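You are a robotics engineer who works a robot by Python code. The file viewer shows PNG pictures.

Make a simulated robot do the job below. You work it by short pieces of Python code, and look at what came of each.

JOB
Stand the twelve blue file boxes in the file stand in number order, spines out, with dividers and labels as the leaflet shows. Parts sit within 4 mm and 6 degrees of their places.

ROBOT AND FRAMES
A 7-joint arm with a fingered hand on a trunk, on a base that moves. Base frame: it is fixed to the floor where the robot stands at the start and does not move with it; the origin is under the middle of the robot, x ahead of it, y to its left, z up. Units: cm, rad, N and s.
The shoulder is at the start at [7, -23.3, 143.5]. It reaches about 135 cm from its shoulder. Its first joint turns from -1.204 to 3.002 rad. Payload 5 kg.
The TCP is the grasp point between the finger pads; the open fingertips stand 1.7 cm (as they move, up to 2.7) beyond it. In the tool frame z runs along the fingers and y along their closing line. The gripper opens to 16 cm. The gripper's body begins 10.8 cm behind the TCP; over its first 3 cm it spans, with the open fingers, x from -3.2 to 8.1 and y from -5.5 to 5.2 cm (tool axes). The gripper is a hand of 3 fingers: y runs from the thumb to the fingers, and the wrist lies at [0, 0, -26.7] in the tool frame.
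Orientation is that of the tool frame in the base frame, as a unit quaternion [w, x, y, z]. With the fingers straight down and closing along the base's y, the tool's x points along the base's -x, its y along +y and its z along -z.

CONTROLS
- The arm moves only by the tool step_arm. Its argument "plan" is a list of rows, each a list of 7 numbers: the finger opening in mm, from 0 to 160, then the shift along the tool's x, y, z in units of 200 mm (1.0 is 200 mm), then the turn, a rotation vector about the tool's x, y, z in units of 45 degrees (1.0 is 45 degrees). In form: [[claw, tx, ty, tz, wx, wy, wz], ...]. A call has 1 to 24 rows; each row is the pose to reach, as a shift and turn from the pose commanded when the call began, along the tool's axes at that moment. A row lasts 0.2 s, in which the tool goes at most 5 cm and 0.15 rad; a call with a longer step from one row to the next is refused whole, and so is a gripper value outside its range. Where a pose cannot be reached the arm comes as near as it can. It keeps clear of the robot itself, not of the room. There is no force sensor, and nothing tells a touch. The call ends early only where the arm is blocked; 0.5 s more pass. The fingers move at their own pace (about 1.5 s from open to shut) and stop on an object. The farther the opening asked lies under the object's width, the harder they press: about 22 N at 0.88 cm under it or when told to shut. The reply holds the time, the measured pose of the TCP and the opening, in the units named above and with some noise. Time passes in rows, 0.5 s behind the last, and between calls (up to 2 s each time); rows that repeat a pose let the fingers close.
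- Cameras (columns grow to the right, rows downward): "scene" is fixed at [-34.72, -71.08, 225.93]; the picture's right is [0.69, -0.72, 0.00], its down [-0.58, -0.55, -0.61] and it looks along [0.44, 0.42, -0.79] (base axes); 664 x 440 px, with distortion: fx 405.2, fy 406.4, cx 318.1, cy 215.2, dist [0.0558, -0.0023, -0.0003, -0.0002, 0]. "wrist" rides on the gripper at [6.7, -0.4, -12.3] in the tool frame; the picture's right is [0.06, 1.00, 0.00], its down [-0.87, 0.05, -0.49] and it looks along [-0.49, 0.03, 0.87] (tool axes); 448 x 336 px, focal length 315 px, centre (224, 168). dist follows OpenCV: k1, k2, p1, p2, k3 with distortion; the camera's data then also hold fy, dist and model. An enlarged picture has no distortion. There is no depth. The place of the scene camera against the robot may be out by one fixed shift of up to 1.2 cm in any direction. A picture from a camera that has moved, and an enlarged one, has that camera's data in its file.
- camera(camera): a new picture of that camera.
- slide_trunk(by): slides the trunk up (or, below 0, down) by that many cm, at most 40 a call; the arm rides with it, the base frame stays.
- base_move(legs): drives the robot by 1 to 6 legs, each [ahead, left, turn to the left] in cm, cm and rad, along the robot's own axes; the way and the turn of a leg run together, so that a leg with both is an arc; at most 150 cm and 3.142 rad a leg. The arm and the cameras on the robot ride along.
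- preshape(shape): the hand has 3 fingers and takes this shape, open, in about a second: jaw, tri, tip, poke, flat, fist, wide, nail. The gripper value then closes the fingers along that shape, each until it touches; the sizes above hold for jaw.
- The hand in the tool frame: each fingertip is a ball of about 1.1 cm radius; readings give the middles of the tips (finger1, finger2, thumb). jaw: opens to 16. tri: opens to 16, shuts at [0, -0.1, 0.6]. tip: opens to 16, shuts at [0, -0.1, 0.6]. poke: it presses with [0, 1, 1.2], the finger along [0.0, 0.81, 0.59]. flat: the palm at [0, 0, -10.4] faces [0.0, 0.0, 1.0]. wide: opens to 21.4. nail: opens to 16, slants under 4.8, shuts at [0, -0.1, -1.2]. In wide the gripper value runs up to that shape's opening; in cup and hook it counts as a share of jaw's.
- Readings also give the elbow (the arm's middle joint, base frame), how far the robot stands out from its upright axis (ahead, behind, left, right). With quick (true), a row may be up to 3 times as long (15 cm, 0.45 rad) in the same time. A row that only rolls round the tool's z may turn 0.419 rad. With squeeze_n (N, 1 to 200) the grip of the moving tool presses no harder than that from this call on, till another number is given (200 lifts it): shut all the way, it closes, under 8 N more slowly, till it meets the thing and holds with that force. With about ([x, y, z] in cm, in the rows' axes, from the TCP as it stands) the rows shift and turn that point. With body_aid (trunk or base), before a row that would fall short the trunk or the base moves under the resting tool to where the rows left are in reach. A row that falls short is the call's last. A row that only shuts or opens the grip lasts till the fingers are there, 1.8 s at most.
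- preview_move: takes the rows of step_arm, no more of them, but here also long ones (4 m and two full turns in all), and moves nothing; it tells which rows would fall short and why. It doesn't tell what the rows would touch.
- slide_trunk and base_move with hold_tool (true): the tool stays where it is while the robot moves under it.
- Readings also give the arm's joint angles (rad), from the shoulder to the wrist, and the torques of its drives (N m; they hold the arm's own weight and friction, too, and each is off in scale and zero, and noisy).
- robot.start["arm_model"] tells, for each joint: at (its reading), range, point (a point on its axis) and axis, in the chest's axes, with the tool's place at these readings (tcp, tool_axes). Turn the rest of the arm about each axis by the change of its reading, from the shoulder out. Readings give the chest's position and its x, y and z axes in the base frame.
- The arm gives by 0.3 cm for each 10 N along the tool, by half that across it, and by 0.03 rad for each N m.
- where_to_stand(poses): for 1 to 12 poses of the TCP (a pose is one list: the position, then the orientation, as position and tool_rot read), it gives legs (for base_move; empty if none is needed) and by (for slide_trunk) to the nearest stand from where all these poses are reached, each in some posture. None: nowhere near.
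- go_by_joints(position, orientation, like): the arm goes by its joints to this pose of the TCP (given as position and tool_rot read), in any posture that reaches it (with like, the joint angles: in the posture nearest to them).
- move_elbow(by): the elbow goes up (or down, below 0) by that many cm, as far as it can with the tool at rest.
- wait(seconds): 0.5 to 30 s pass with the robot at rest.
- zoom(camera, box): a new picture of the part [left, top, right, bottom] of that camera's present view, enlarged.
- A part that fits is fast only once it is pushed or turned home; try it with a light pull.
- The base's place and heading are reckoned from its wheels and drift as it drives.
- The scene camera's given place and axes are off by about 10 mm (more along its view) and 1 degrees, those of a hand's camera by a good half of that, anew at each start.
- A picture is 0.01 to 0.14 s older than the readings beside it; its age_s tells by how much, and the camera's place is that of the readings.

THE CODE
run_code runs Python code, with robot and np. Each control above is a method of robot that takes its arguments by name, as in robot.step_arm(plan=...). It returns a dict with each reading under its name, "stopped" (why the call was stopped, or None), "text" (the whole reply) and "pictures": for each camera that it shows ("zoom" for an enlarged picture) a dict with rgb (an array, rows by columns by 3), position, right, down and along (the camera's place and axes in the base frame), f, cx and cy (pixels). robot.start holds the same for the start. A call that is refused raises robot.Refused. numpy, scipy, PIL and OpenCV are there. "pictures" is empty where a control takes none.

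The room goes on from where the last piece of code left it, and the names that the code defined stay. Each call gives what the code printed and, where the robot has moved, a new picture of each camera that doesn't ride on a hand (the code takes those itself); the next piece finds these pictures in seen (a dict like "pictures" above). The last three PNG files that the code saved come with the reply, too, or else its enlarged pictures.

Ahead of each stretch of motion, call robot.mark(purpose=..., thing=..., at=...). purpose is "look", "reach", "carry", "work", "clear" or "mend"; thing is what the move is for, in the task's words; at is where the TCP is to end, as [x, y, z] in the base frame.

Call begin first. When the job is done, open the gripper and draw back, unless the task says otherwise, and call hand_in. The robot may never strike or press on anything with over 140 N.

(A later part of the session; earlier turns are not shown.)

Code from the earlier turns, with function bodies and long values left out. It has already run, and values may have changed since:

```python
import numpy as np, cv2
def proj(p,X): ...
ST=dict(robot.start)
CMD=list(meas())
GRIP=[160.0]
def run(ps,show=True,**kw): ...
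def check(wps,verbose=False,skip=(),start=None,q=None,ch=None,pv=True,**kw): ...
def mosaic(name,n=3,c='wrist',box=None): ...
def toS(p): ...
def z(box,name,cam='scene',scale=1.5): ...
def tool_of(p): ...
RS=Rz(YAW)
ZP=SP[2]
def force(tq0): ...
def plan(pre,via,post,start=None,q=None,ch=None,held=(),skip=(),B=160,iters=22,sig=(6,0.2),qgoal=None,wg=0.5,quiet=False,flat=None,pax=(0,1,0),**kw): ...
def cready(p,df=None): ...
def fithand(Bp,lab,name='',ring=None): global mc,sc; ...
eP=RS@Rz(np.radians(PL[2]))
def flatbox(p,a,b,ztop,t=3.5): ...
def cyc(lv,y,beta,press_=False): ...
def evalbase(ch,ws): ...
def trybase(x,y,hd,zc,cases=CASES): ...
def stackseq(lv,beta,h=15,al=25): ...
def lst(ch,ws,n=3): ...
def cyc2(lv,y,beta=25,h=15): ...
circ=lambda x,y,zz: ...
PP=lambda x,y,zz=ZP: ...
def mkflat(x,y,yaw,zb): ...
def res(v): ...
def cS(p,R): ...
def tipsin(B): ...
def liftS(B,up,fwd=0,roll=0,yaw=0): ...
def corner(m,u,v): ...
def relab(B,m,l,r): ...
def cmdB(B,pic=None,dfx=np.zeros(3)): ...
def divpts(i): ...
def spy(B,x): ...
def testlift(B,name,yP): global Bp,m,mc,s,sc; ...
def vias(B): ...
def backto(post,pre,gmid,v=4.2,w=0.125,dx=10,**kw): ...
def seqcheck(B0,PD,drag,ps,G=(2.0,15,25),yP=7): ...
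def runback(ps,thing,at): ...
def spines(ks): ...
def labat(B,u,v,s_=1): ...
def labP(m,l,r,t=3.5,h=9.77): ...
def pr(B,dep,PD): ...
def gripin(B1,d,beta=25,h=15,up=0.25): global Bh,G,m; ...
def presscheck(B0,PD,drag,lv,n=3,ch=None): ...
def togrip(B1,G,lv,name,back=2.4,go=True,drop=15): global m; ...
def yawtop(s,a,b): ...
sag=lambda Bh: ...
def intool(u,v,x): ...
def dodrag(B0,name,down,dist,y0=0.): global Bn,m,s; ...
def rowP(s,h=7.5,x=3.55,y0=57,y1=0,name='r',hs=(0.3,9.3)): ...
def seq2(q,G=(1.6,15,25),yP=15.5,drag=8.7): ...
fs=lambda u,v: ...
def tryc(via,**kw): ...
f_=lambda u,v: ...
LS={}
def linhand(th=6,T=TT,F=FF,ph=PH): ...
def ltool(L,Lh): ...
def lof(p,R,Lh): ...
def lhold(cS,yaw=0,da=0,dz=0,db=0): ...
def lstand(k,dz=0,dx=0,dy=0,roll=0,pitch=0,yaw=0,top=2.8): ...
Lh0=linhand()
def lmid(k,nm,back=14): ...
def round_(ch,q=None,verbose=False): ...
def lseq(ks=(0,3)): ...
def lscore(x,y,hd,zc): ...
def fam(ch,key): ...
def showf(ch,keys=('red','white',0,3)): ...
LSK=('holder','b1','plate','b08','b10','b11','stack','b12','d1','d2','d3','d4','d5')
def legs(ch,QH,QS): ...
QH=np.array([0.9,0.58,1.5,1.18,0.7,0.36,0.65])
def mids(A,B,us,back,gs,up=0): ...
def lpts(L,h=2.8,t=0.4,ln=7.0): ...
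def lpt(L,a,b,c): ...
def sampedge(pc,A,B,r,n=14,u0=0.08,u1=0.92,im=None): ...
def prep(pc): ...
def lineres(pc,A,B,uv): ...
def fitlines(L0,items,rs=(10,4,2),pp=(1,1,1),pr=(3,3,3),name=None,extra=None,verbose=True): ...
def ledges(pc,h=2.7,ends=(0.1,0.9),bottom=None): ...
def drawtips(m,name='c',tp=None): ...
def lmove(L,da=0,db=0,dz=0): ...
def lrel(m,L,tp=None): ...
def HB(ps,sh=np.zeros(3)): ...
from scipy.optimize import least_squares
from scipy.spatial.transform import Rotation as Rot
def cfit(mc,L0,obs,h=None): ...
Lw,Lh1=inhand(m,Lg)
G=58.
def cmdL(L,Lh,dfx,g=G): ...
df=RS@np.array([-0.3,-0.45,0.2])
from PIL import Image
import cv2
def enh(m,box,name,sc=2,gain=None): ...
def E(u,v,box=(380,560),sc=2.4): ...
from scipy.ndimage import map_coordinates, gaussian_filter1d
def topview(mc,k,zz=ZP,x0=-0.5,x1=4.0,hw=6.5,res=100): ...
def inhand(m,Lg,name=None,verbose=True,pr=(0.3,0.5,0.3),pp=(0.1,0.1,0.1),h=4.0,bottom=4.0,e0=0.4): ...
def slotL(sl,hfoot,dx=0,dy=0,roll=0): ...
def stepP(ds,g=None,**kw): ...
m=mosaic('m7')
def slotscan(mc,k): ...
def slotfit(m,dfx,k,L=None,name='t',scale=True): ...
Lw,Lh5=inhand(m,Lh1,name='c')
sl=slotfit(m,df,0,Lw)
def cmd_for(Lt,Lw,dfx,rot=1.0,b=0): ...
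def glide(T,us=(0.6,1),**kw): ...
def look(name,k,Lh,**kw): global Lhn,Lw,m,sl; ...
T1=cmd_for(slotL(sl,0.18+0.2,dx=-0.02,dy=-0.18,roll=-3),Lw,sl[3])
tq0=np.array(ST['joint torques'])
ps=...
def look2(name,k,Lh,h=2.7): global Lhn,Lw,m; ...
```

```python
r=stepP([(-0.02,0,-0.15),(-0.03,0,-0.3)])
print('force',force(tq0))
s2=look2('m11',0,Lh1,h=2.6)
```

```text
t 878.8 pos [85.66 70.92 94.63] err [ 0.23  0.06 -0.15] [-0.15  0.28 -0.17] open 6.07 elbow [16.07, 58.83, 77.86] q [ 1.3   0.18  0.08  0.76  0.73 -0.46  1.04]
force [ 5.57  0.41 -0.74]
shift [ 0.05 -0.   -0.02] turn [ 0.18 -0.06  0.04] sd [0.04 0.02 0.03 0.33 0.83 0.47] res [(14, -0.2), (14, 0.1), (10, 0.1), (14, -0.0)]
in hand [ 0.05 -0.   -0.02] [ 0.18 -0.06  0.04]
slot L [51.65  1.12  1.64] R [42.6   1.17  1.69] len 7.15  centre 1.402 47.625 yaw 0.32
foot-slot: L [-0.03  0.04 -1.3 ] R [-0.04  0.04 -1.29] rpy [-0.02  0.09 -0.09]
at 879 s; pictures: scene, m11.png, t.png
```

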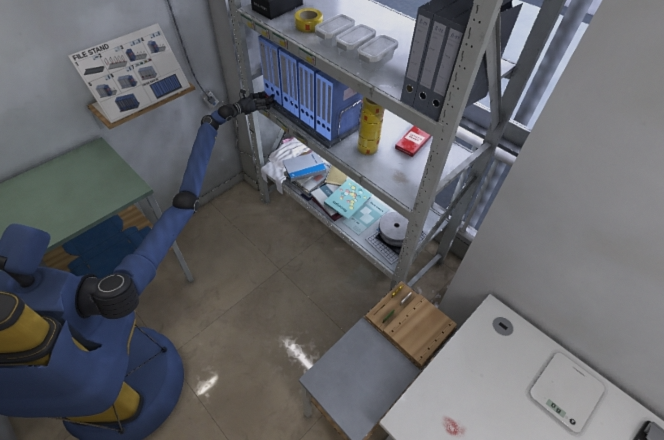

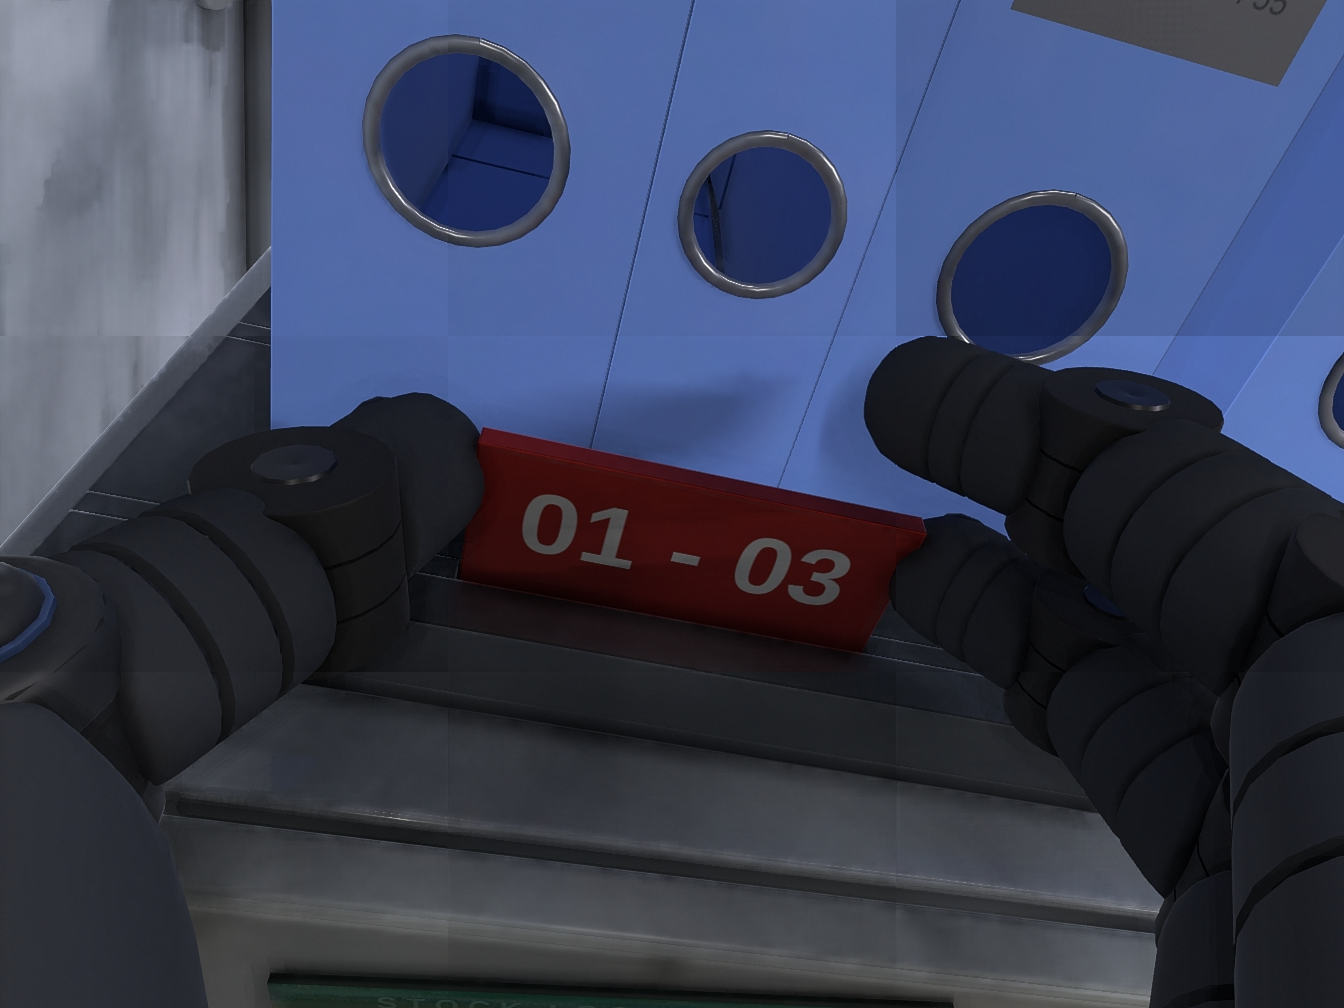

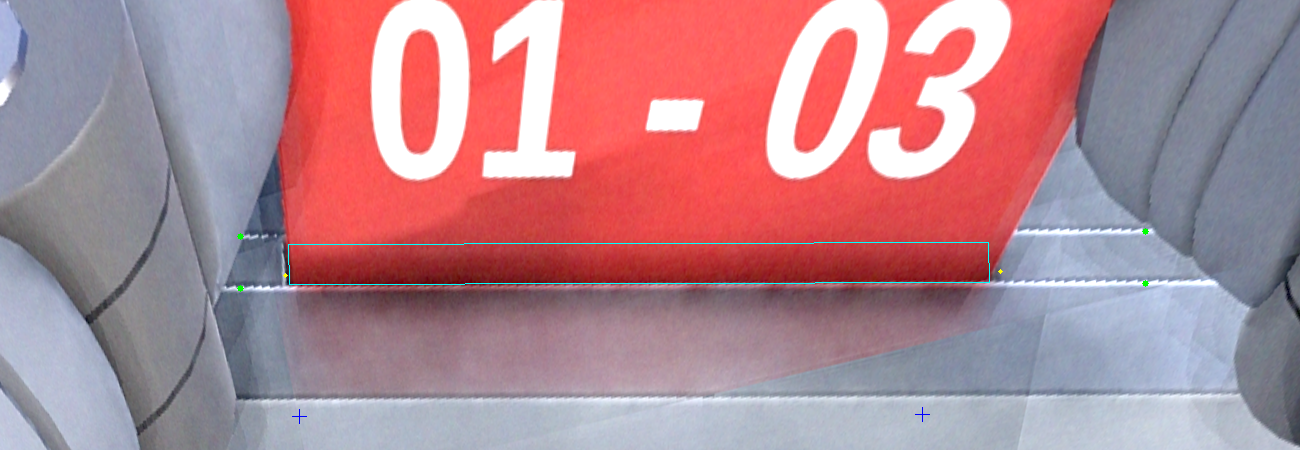

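```python
mA=m
r=stepP([(0.0,0,-0.15),(0.0,0,-0.3)])
print('force',force(tq0))
s2=look2('m12',0,Lh1,h=2.5)
```

```text
t 879.7 pos [85.59 70.8  94.47] err [ 0.16 -0.06 -0.01] [-0.07  0.13  0.09] open 6.06 elbow [15.77, 58.4, 77.65] q [ 1.3   0.18  0.08  0.77  0.73 -0.46  1.04]
force [ 3.1   0.15 -4.73]
shift [ 0.08 -0.    0.04] turn [ 0.06 -0.08  0.03] sd [0.04 0.02 0.03 0.33 0.83 0.47] res [(12, -0.1), (14, 0.0), (10, -0.0), (13, 0.0)]
in hand [ 0.08 -0.    0.04] [ 0.06 -0.08  0.03]
slot L [51.65  1.2   1.72] R [42.6   1.26  1.77] len 7.32  centre 1.485 47.480 yaw 0.35
foot-slot: L [ 0.02  0.1  -1.42] R [ 0.02  0.1  -1.41] rpy [-0.1   0.04  0.01]
at 880 s; pictures: scene, m12.png, t.png
```

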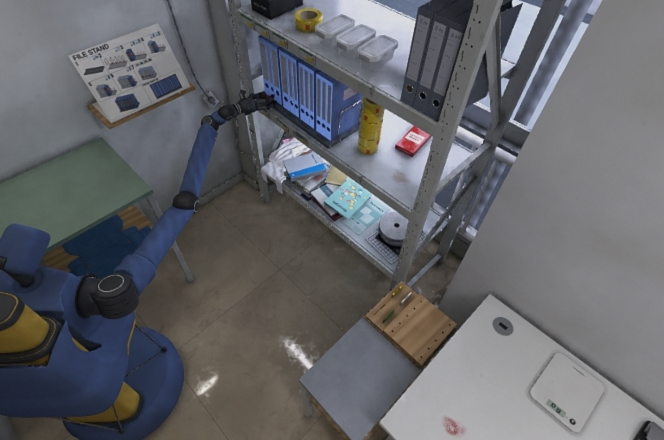

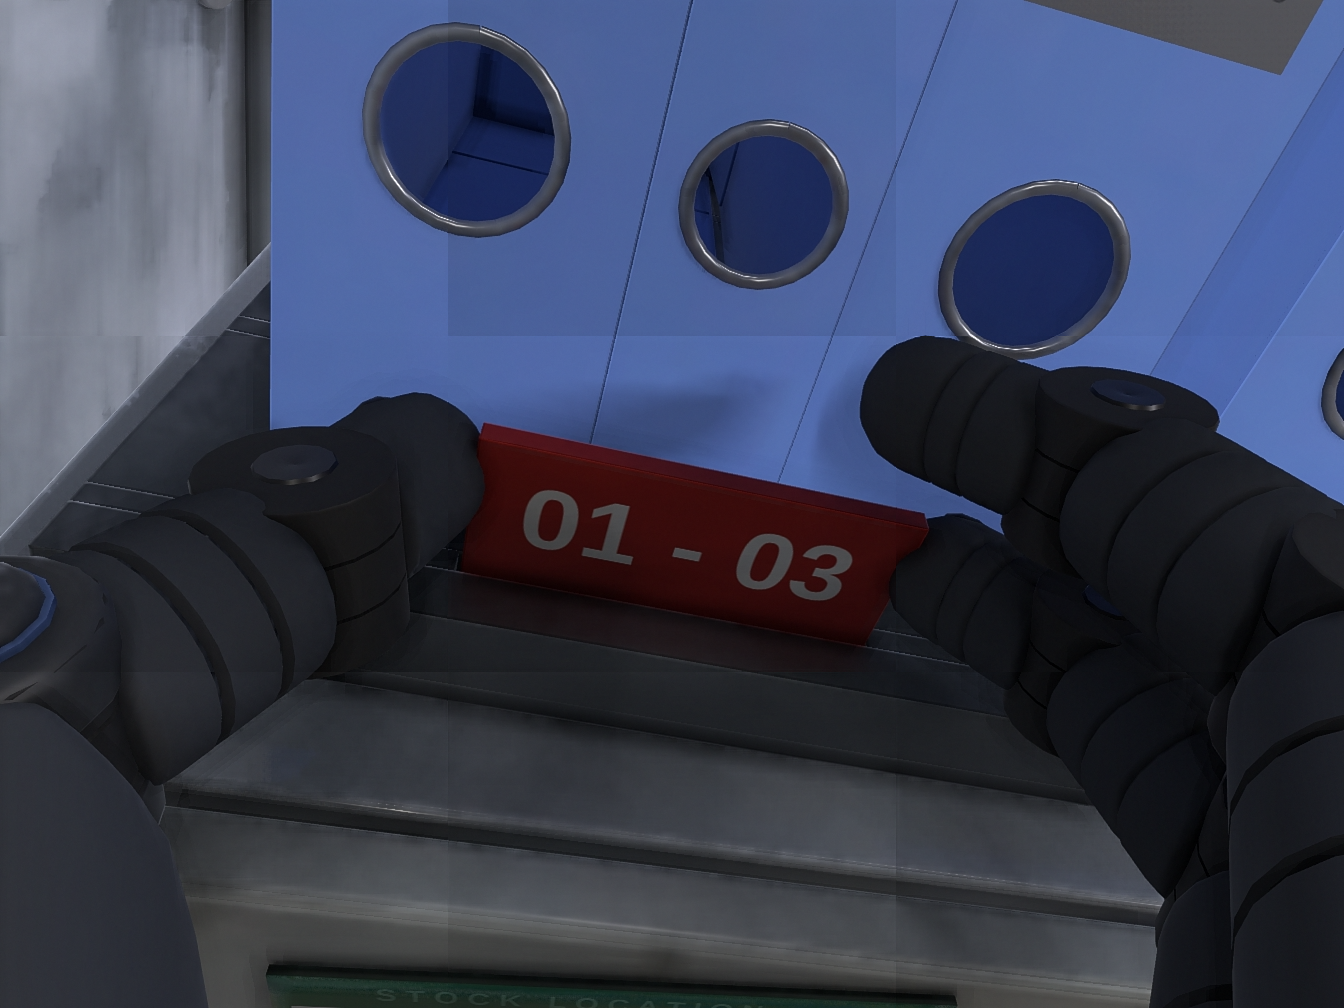

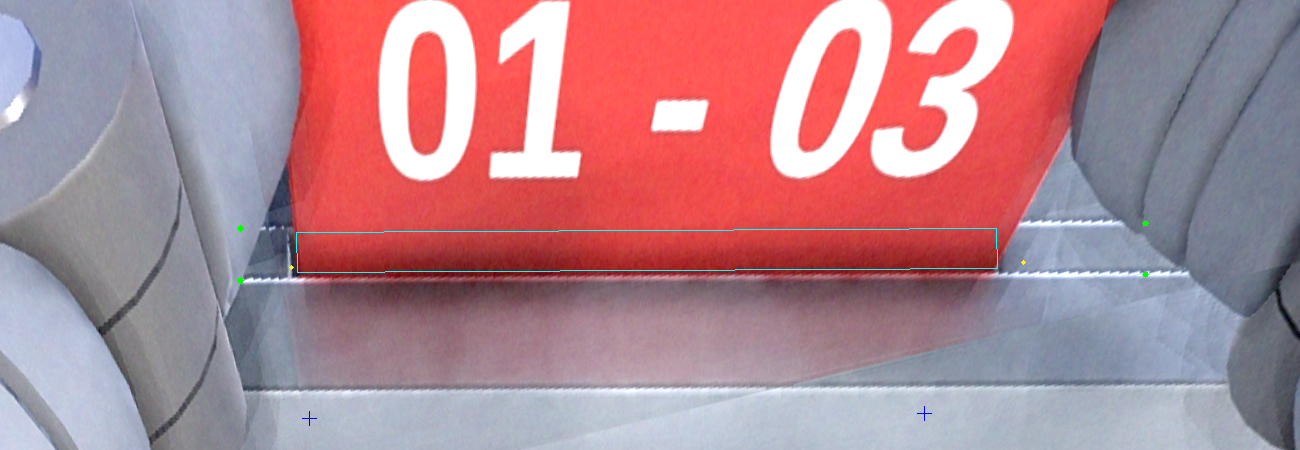

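```python
dfs=s2[3]; mc=cready(m,dfs)
def frontview(mc,x,y0,y1,z0,z1,res=100):
    zs=np.arange(z1,z0,-1/res); ys=np.arange(y1,y0,-1/res)
    X=np.array(PP(x,0,ZP))+zs[:,None,None]*np.array([0,0,1.])+ys[None,:,None]*eP[:,1]
    uv=proj(mc,X.reshape(-1,3)).reshape(len(zs),len(ys),2)
    return np.stack([map_coordinates(mc['rgb'][...,c].astype(float),[uv[...,1],uv[...,0]],order=1) for c in range(3)],-1),zs,ys
im,zs,ys=frontview(mc,0.02,44,51,-2.5,0.6)
im2,zs2,ys2=frontview(mc,1.29,44,51,-0.5,3.2)
o=np.vstack([im2,im]); o=(np.clip(o/110,0,1)**0.7*255).astype(np.uint8).copy()
for off,Z in ((0,zs2),(len(zs2),zs)):
    for zz in np.arange(-2.5,3.1,0.5):
        if Z[-1]<zz<Z[0]:
            i=off+int(round((Z[0]-zz)*100)); cv2.line(o,(0,i),(30,i),(255,255,0),1); cv2.putText(o,'%.1f'%zz,(32,i+4),0,0.4,(255,255,0))
Image.fromarray(cv2.resize(o,None,fx=1.4,fy=1.4)).save('f.png')
```

```text
at 880 s; pictures: f.png
```

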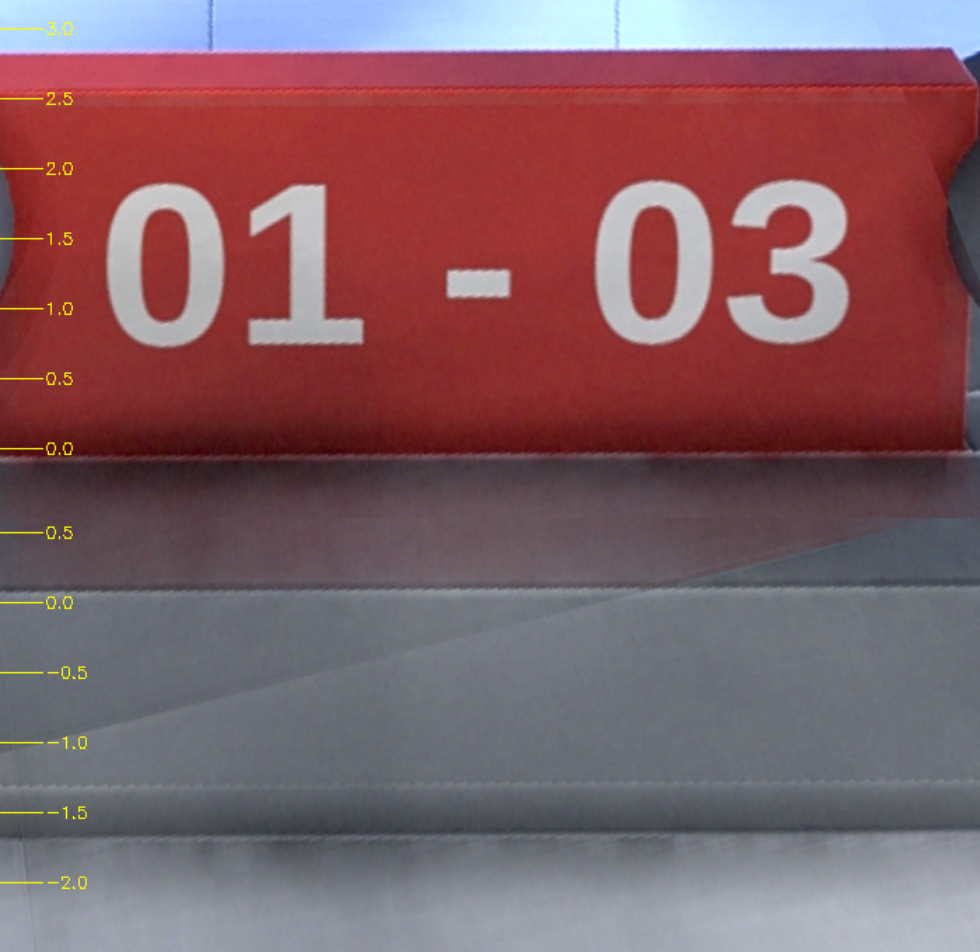

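```python
df=s2[3].copy(); print(RS.T@df, LS)
GO=84.
dH=RS@np.array([0.26,0.25,0.05]); dC=RS@np.array([-0.3,-0.06,-0.27])
def holdpose(nm,da=0,dz=0,g=GO):
    L=lhold(LS[nm],da=da,dz=dz); tp,tR=ltool((L[0]+dH,L[1]),Lh0); return (tp+dC,tR,g)
def leave_plan(nm):
    p0,R0=CMD[0].copy(),CMD[1].copy()
    pre=[(p0-2.5*eP[:,0]+np.array([0,0,0.8]),R0,GO),(p0-7*eP[:,0]+np.array([0,0,2.5]),R0,GO)]
    post=[holdpose(nm,-10,6),holdpose(nm,-3.0,1.0)]
    via=mids(pre[-1],post[0],(0.32,0.7),12,(GO,GO))
    W=plan(pre,via,post,skip=LSK,qgoal=QH,wg=0.5,cl=6,sc=10,sig=(3,0.25),iters=24,mg=0.3)[0]
    PS=check(W,skip=LSK,v=4.2,blend=2.5)[0]
    for v in W: print(toS(v[0]),v[2])
    return W,PS
W,PS=leave_plan('yellow')
print(HB(PS[-10:])); print(HB([holdpose('yellow')]))
```

```text
[-0.01 -0.46 -0.09] {'red': array([-31.68, -65.24,  60.96]), 'yellow': array([-19.73, -65.21,  60.96]), 'green': array([-31.68, -70.23,  60.96]), 'white': array([-19.73, -70.2 ,  60.96])}
cost 2.9 margin 0.45 self 12.2 clr 5.1 err 0.1 qend [1.06 0.76 1.41 0.7  0.8  0.63 0.78]
  via [-12.   9. 101.] az 8 dn 8 y_z 0.18
  via [-12. -25.  84.] az -26 dn -14 y_z 0.11
rows 34 min self 12.2 margin 0.56 err 0.000 clr 6 green 5 qend [1.06 0.76 1.41 0.69 0.8  0.63 0.78]
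every row is in reach
[-0.39 48.51 95.28] 84.0
[-4.89 48.64 96.98] 84.0
[-11.96   9.36 101.25] 84.0
[-11.8  -24.89  83.51] 84.0
[-19.71 -54.56  66.79] 84.0
[-19.71 -61.56  61.79] 84.0
{'h_top': (1.6, 9, 16), 'h_back': (9.9, 9, 16), 'h_yellow': (2.3, 9, 16), 'h_green': (7.4, 9, 8), 'h_white': (7.1, 9, 16), 'stool': (3.8, 9, 16), 'postR': (8.4, 6, 20)}
1.6
{'h_top': (0.4, 0, 18), 'h_back': (6.9, 0, 16), 'h_yellow': (0.6, 0, 16), 'h_green': (4.7, 0, 8), 'h_white': (4.2, 0, 16), 'stool': (2.7, 0, 18), 'postR': (8.4, 0, 20)}
0.4
at 880 s; pictures: scene
```

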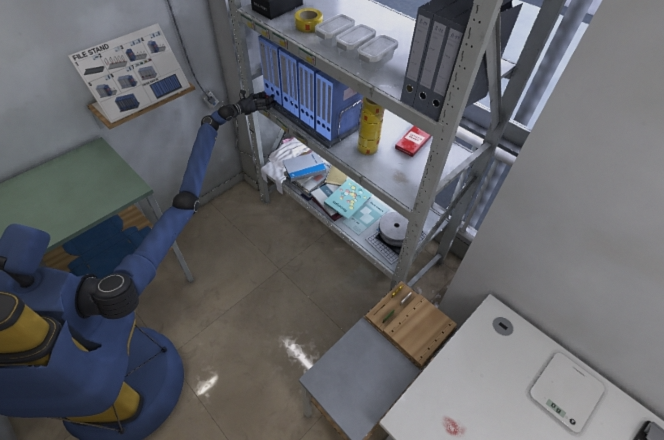

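```python
def leave_run(PS,lab,nxt,nm):
    p0,R0=CMD[0].copy(),CMD[1].copy()
    robot.mark(purpose='clear',thing='label '+lab,at=[float(v) for v in PS[3][0]])
    run([(p0+np.array([0,0,0.05]),R0,GO)],show=False)
    mm=robot.camera(camera='wrist')['pictures']['wrist']
    Image.fromarray(mm['rgb']).resize((896,672),Image.BICUBIC).save('rel.png')
    robot.mark(purpose='reach',thing='label '+nxt,at=[float(v) for v in holdpose(nm)[0]])
    return run([(p,R,GO) for p,R,g in PS])
r=leave_run(PS,'01-03','04-06','yellow')
m=mosaic('m13')
s=z([230,60,330,135],'zA',scale=2)
```

```text
t 889.4 pos [ 54.46 -36.72  61.83] err [0.23 0.14 0.04] [-0.31  0.34 -0.12] open 8.3 elbow [20.26, 22.95, 70.11] q [1.06 0.73 1.39 0.75 0.81 0.61 0.77]
at 889 s; pictures: scene, rel.png, m13.png, zA.png
```

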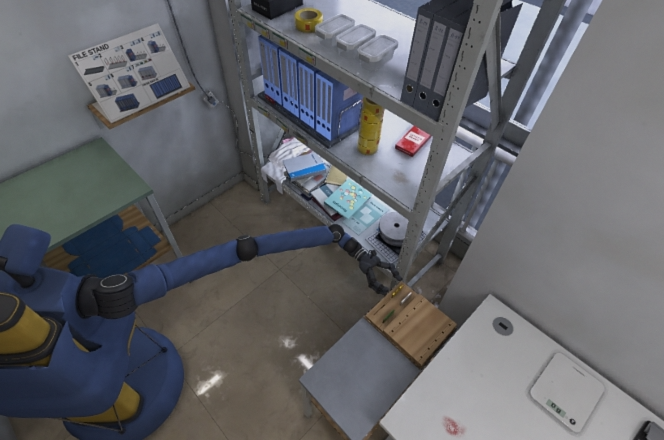

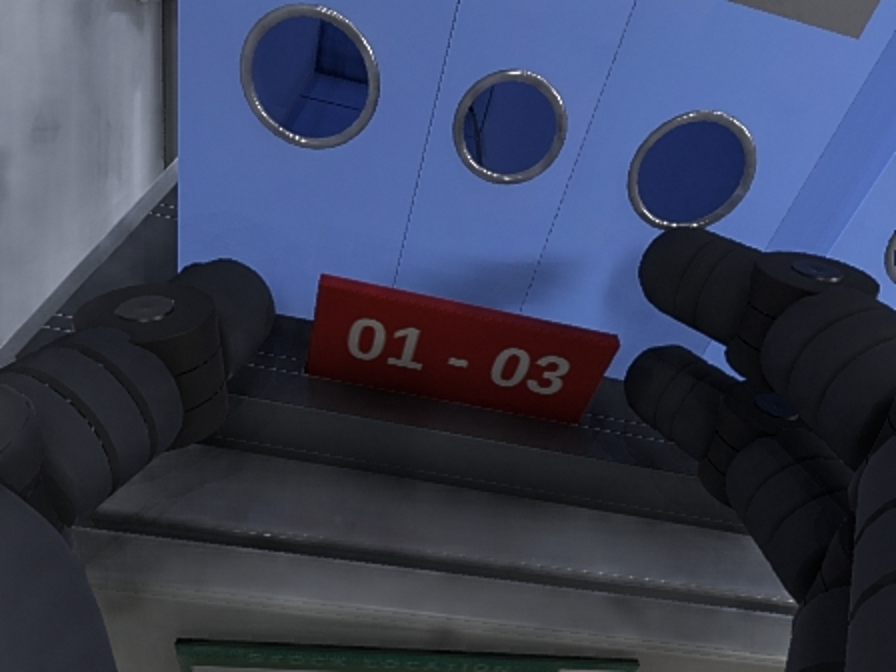

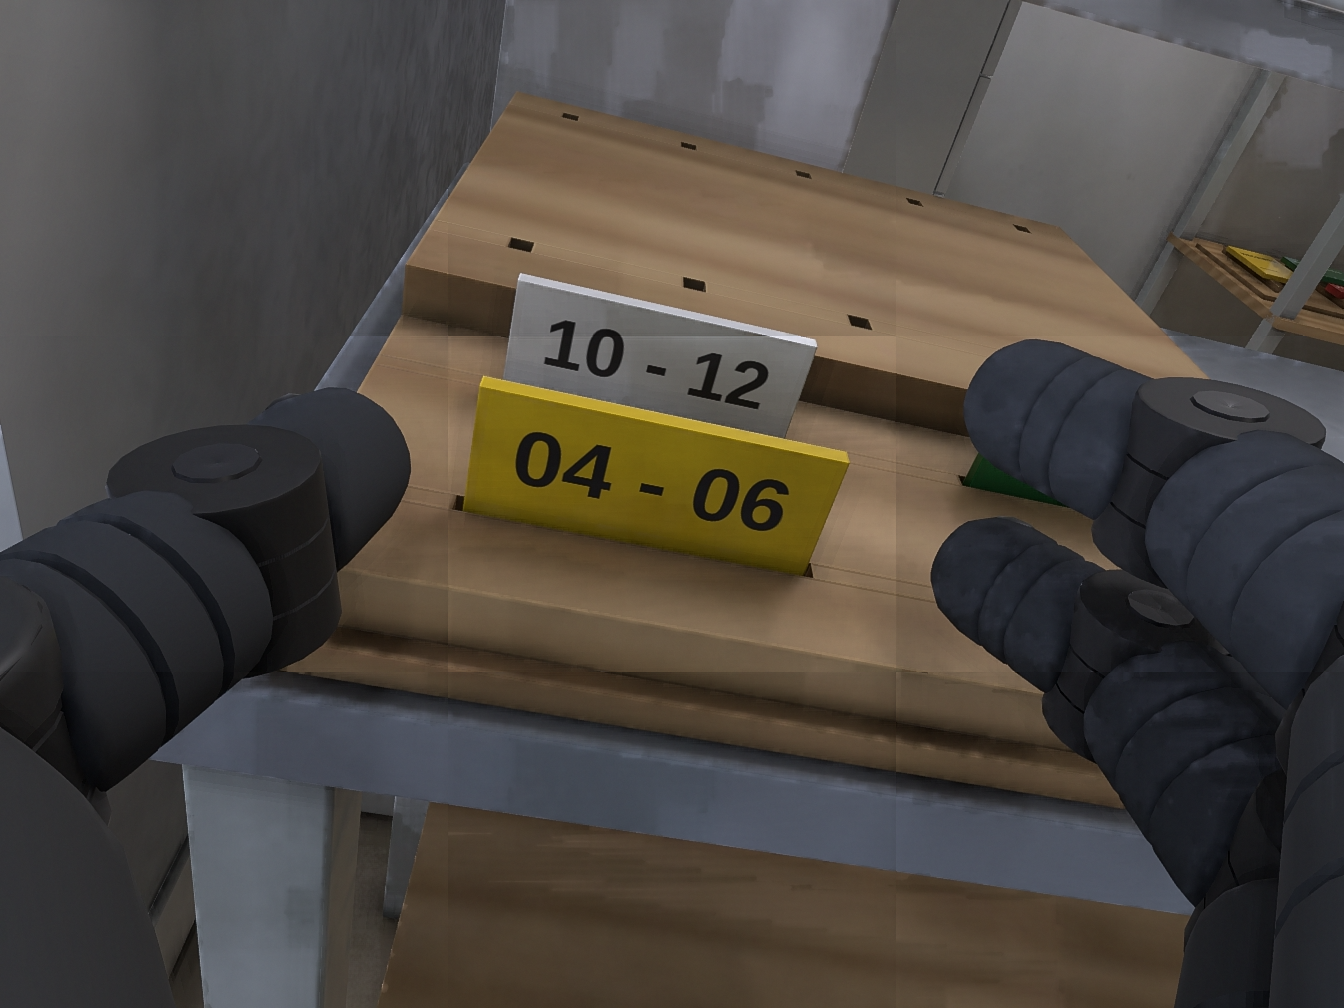

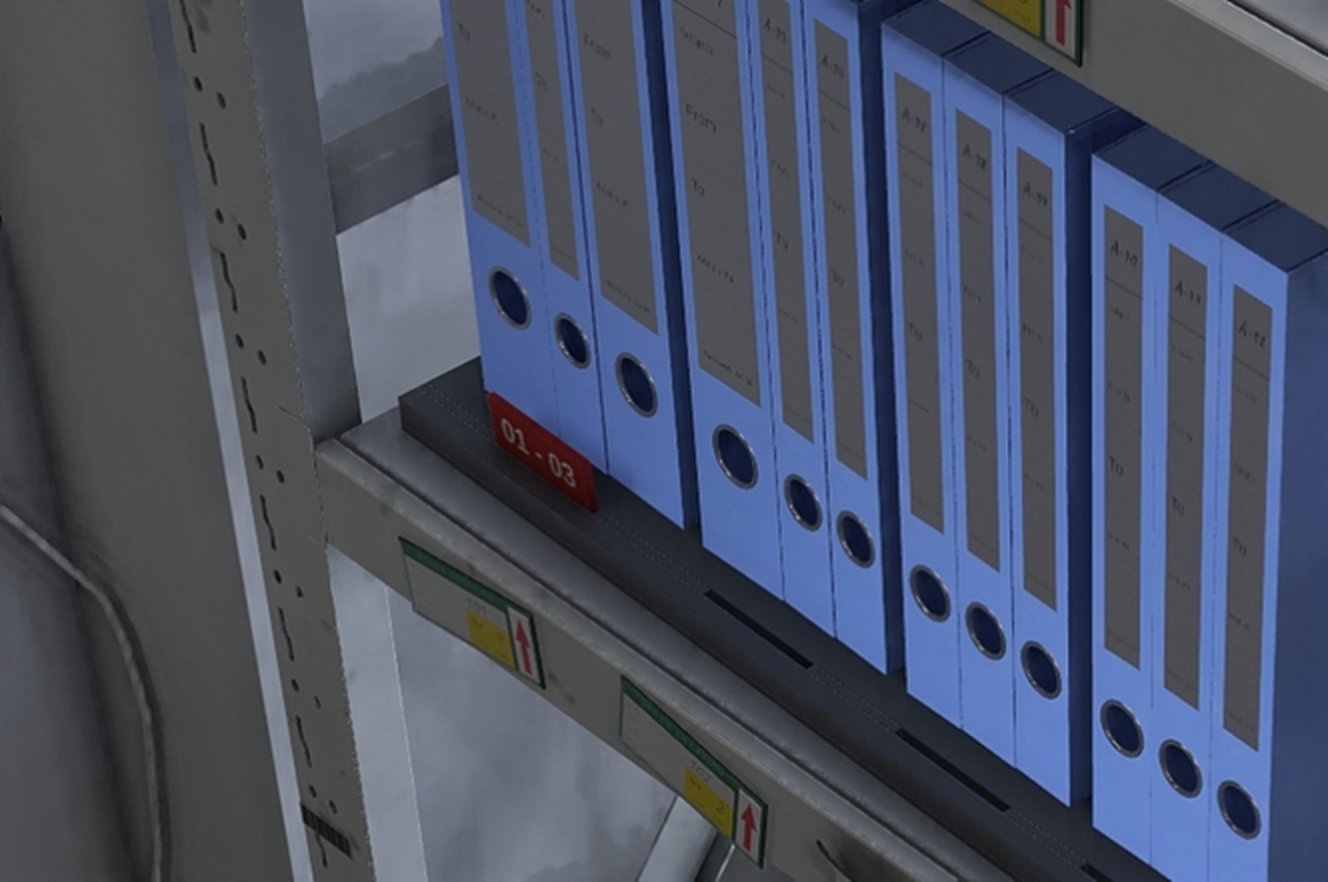

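```python
def holdfit(m,L0,name='c',rs=(12,5,2)):
    mc=prep(cready(m))
    it=ledges(mc,h=2.7,ends=(0.1,0.9))+[(mc,(-0.25,3.4,-2.8),(-0.25,-3.4,-2.8),.05,.95)]
    return fitlines(L0,it,rs=rs,pp=(1,1,0.25),pr=(0.3,0.5,0.5),name=name)
L=lhold(LS['yellow']); L0=(L[0]+dH,L[1])
mc=cready(m)
print([proj(mc,lpt(L0,a,b,c)).round(0) for a,b,c in ((-.2,3.5,0),(-.2,-3.5,0),(-.25,3.5,-2.8),(-.25,-3.5,-2.8))])
def cfit2(m,L0,px):
    mc=cready(m); P3=((-.2,3.5,0),(-.2,-3.5,0),(-.25,3.5,-2.8),(-.25,-3.5,-2.8))
    s=least_squares(lambda x:np.concatenate([proj(mc,lpt((L0[0]+x,L0[1]),*q)).ravel()-np.array(u) for q,u in zip(P3,px)]),np.zeros(3))
    print('corner fit',(RS.T@s.x).round(2),s.fun.round(1)); return (L0[0]+s.x,L0[1])
L1=cfit2(m,L0,[(481,387),(849,464),(463,511),(805,576)])
Ly=holdfit(m,L1,rs=(6,3,2))
print(toS(Ly[0])-LS['yellow'],np.degrees(Rot.from_matrix(L0[1].T@Ly[1]).as_rotvec()))
lrel(m,Ly)
```

```text
[array([[479., 393.]]), array([[851., 471.]]), array([[461., 518.]]), array([[804., 584.]])]
corner fit [-0.   -0.21  0.02] [ 0.2 -0.6  0.8  0.3  0.2 -0.2 -1.4  0.6]
shift [-0.04  0.03  0.04] turn [-0.14 -0.05  0.09] sd [0.03 0.01 0.02 0.21 0.35 0.35] res [(14, 0.1), (14, -0.1), (14, 0.0), (14, 0.0), (14, 0.0)]
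[0.28 0.08 0.11] [-0.14 -0.05  0.09]
   upper [-2.9  -4.89  3.13]   lower [-3.2  -5.47  0.21]   thumb [-3.16  5.28 -0.09]
at 889 s; pictures: c.png
```

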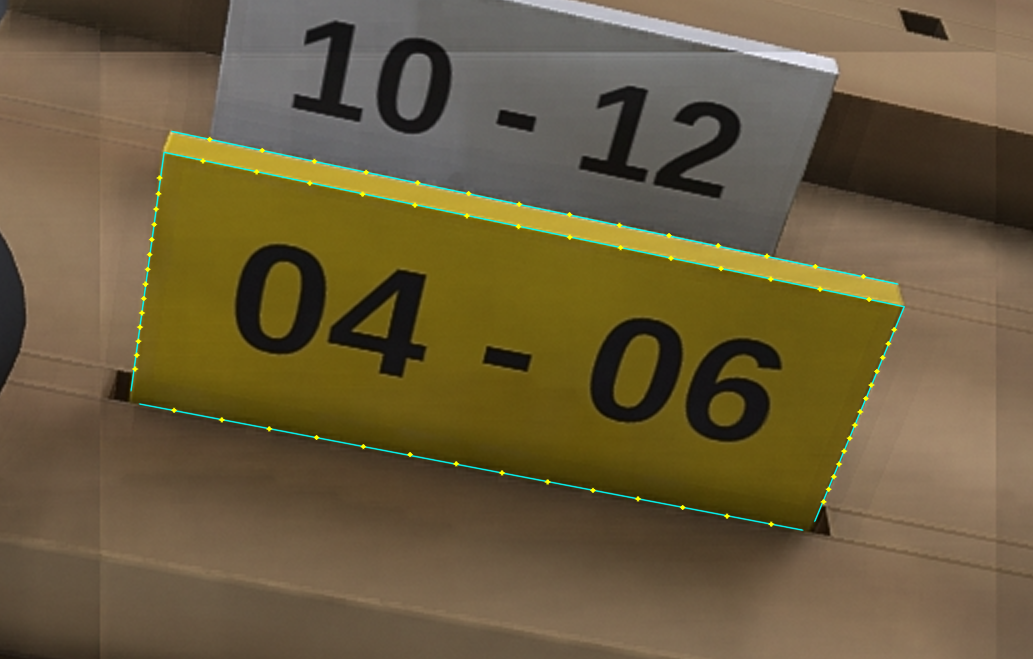

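```python
LhG=(Lh1[0].copy(),Lh0[1].copy()); LhG[0][1]=0.28
def approach(L):
    tp,tR=ltool(L,LhG); pT,RT=tool_of(m)
    dR=tR@RT.T; T=(CMD[0]+(tp-pT),dR@CMD[1],GO)
    print('move',(L[1].T@(T[0]-CMD[0])).round(2),np.degrees(Rot.from_matrix(dR).as_rotvec()).round(2))
    return glide(T,us=(0.3,0.65,0.9,1))
r=approach(Ly)
m=mosaic('m14')
Ly=holdfit(m,Ly,name=None,rs=(12,5,2)); lrel(m,Ly)
pT,RT=tool_of(m); print('\nto go',(Ly[1].T@(ltool(Ly,LhG)[0]-pT)).round(2))
```

```text
move [ 3.17  0.32 -0.88] [ 0.24 -0.07  0.25]
t 891.3 pos [ 54.38 -40.02  61.15] err [0.11 0.03 0.23] [-0.18  0.01  0.15] open 8.3 elbow [19.82, 19.53, 71.47] q [1.05 0.79 1.42 0.67 0.78 0.62 0.78]
shift [-0.07  0.07  0.02] turn [-0.01  0.    0.  ] sd [0.02 0.01 0.02 0.21 0.29 0.3 ] res [(14, 0.1), (14, -0.2), (14, -0.1), (13, 0.0), (13, 0.0)]
   upper [ 0.57 -4.62  2.37]   lower [ 0.25 -5.19 -0.56]   thumb [ 0.2   5.56 -0.79]

to go [-0.24  0.05 -0.14]
at 891 s; pictures: scene, m14.png
```

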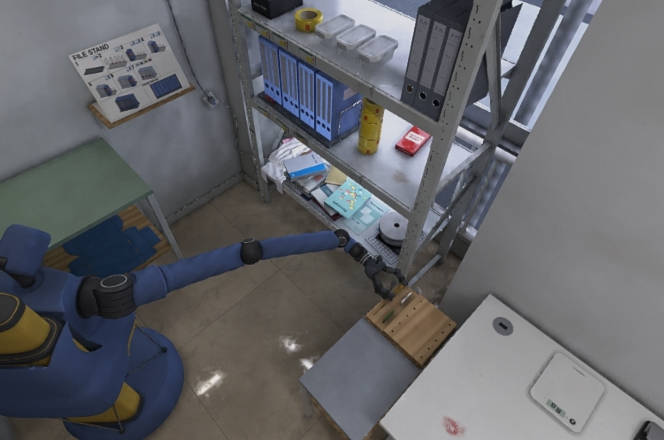

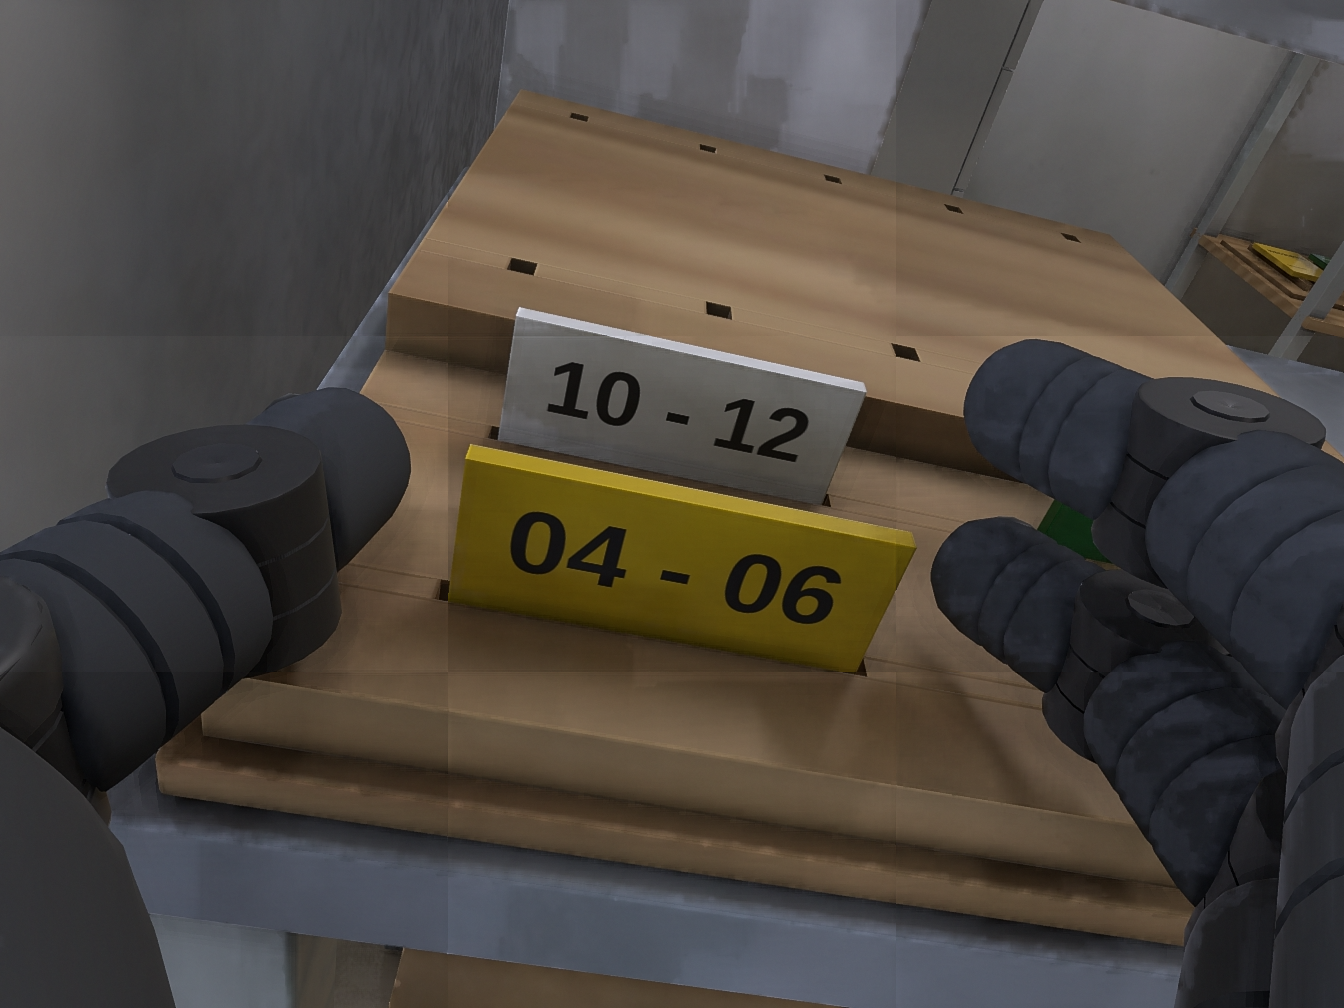

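```python
def grab(L,lab,k):
    global m,Lw,LhN
    pT,RT=tool_of(m); d=ltool(L,LhG)[0]-pT
    p1,R0=CMD[0]+d,CMD[1].copy()
    run([(p1,R0,80.),(p1,R0,72.),(p1,R0,G)],squeeze_n=10)
    t=np.array(ST['fingertips']); sep=np.linalg.norm(t[1]-t[2]); print('tips',t.tolist(),'sep %.2f'%sep)
    m=mosaic('mg'); Lg=holdfit(m,L,name=None,rs=(14,5,2)); lrel(m,Lg); print()
    pT,RT=tool_of(m); off=Lg[1].T@(ltool(Lg,LhG)[0]-pT); print('off',off.round(2))
    if not(8.6<sep<9.2 and abs(off[0])<0.2): print('NOT LIFTING'); return False
    robot.mark(purpose='carry',thing='label '+lab,at=[float(v) for v in ltool(lstand(k),Lh0)[0]])
    run([(p1+np.array([0,0,h]),R0,G) for h in (0.4,1.1,2.0,3.1,4.2,5.0)])
    m=mosaic('ml'); Lw,LhN=inhand(m,(RT.T@(Lg[0]-pT),RT.T@Lg[1]),name='c',pr=(0.5,2,0.5),pp=(.3,.3,.3))
    print(LhN[0].round(2),np.degrees(Rot.from_matrix(Lh0[1].T@LhN[1]).as_rotvec()).round(2)); lrel(m,Lw)
    return True
ok=grab(Ly,'04-06',1)
```

```text
t 893.3 pos [ 54.49 -39.93  61.02] err [ 0.15 -0.12  0.25] [-0.18  0.01  0.15] open 6.0 elbow [19.84, 19.45, 71.35] q [1.05 0.79 1.42 0.67 0.78 0.62 0.78]
tips [[1.45, 3.4, 0.49], [-1.39, 4.46, 0.6], [-0.02, -4.1, 0.35]] sep 8.67
shift [-0.12 -0.03  0.06] turn [ 0.04 -0.52 -0.07] sd [0.05 0.02 0.03 0.24 0.35 0.34] res [(14, 0.3), (13, -0.1), (3, 0.6), (5, -1.0), (14, -0.4)]
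   upper [ 0.42 -2.98  1.85]   lower [ 0.08 -4.51 -0.92]   thumb [ 0.05  4.18 -0.82]

off [-0.09  0.14  0.09]
t 894.9 pos [ 54.41 -39.99  66.17] err [ 0.07 -0.18  0.4 ] [-0.01 -0.05  0.08] open 6.02 elbow [20.51, 21.12, 72.81] q [1.1  0.78 1.36 0.74 0.79 0.57 0.72]
shift [ 0.09  0.02 -0.05] turn [ 0.12  1.24 -0.11] sd [0.16 0.03 0.1  0.3  0.83 0.38] res [(14, -0.2), (14, 0.3), (1, 0.0), (14, 0.0)]
[0.08 0.13 0.47] [-0.07  0.55 -0.33]
   upper [ 0.3  -3.34  1.98]   lower [ 0.02 -4.53 -0.85]   thumb [-0.03  4.24 -0.79]
at 895 s; pictures: scene, mg.png, ml.png, c.png
```

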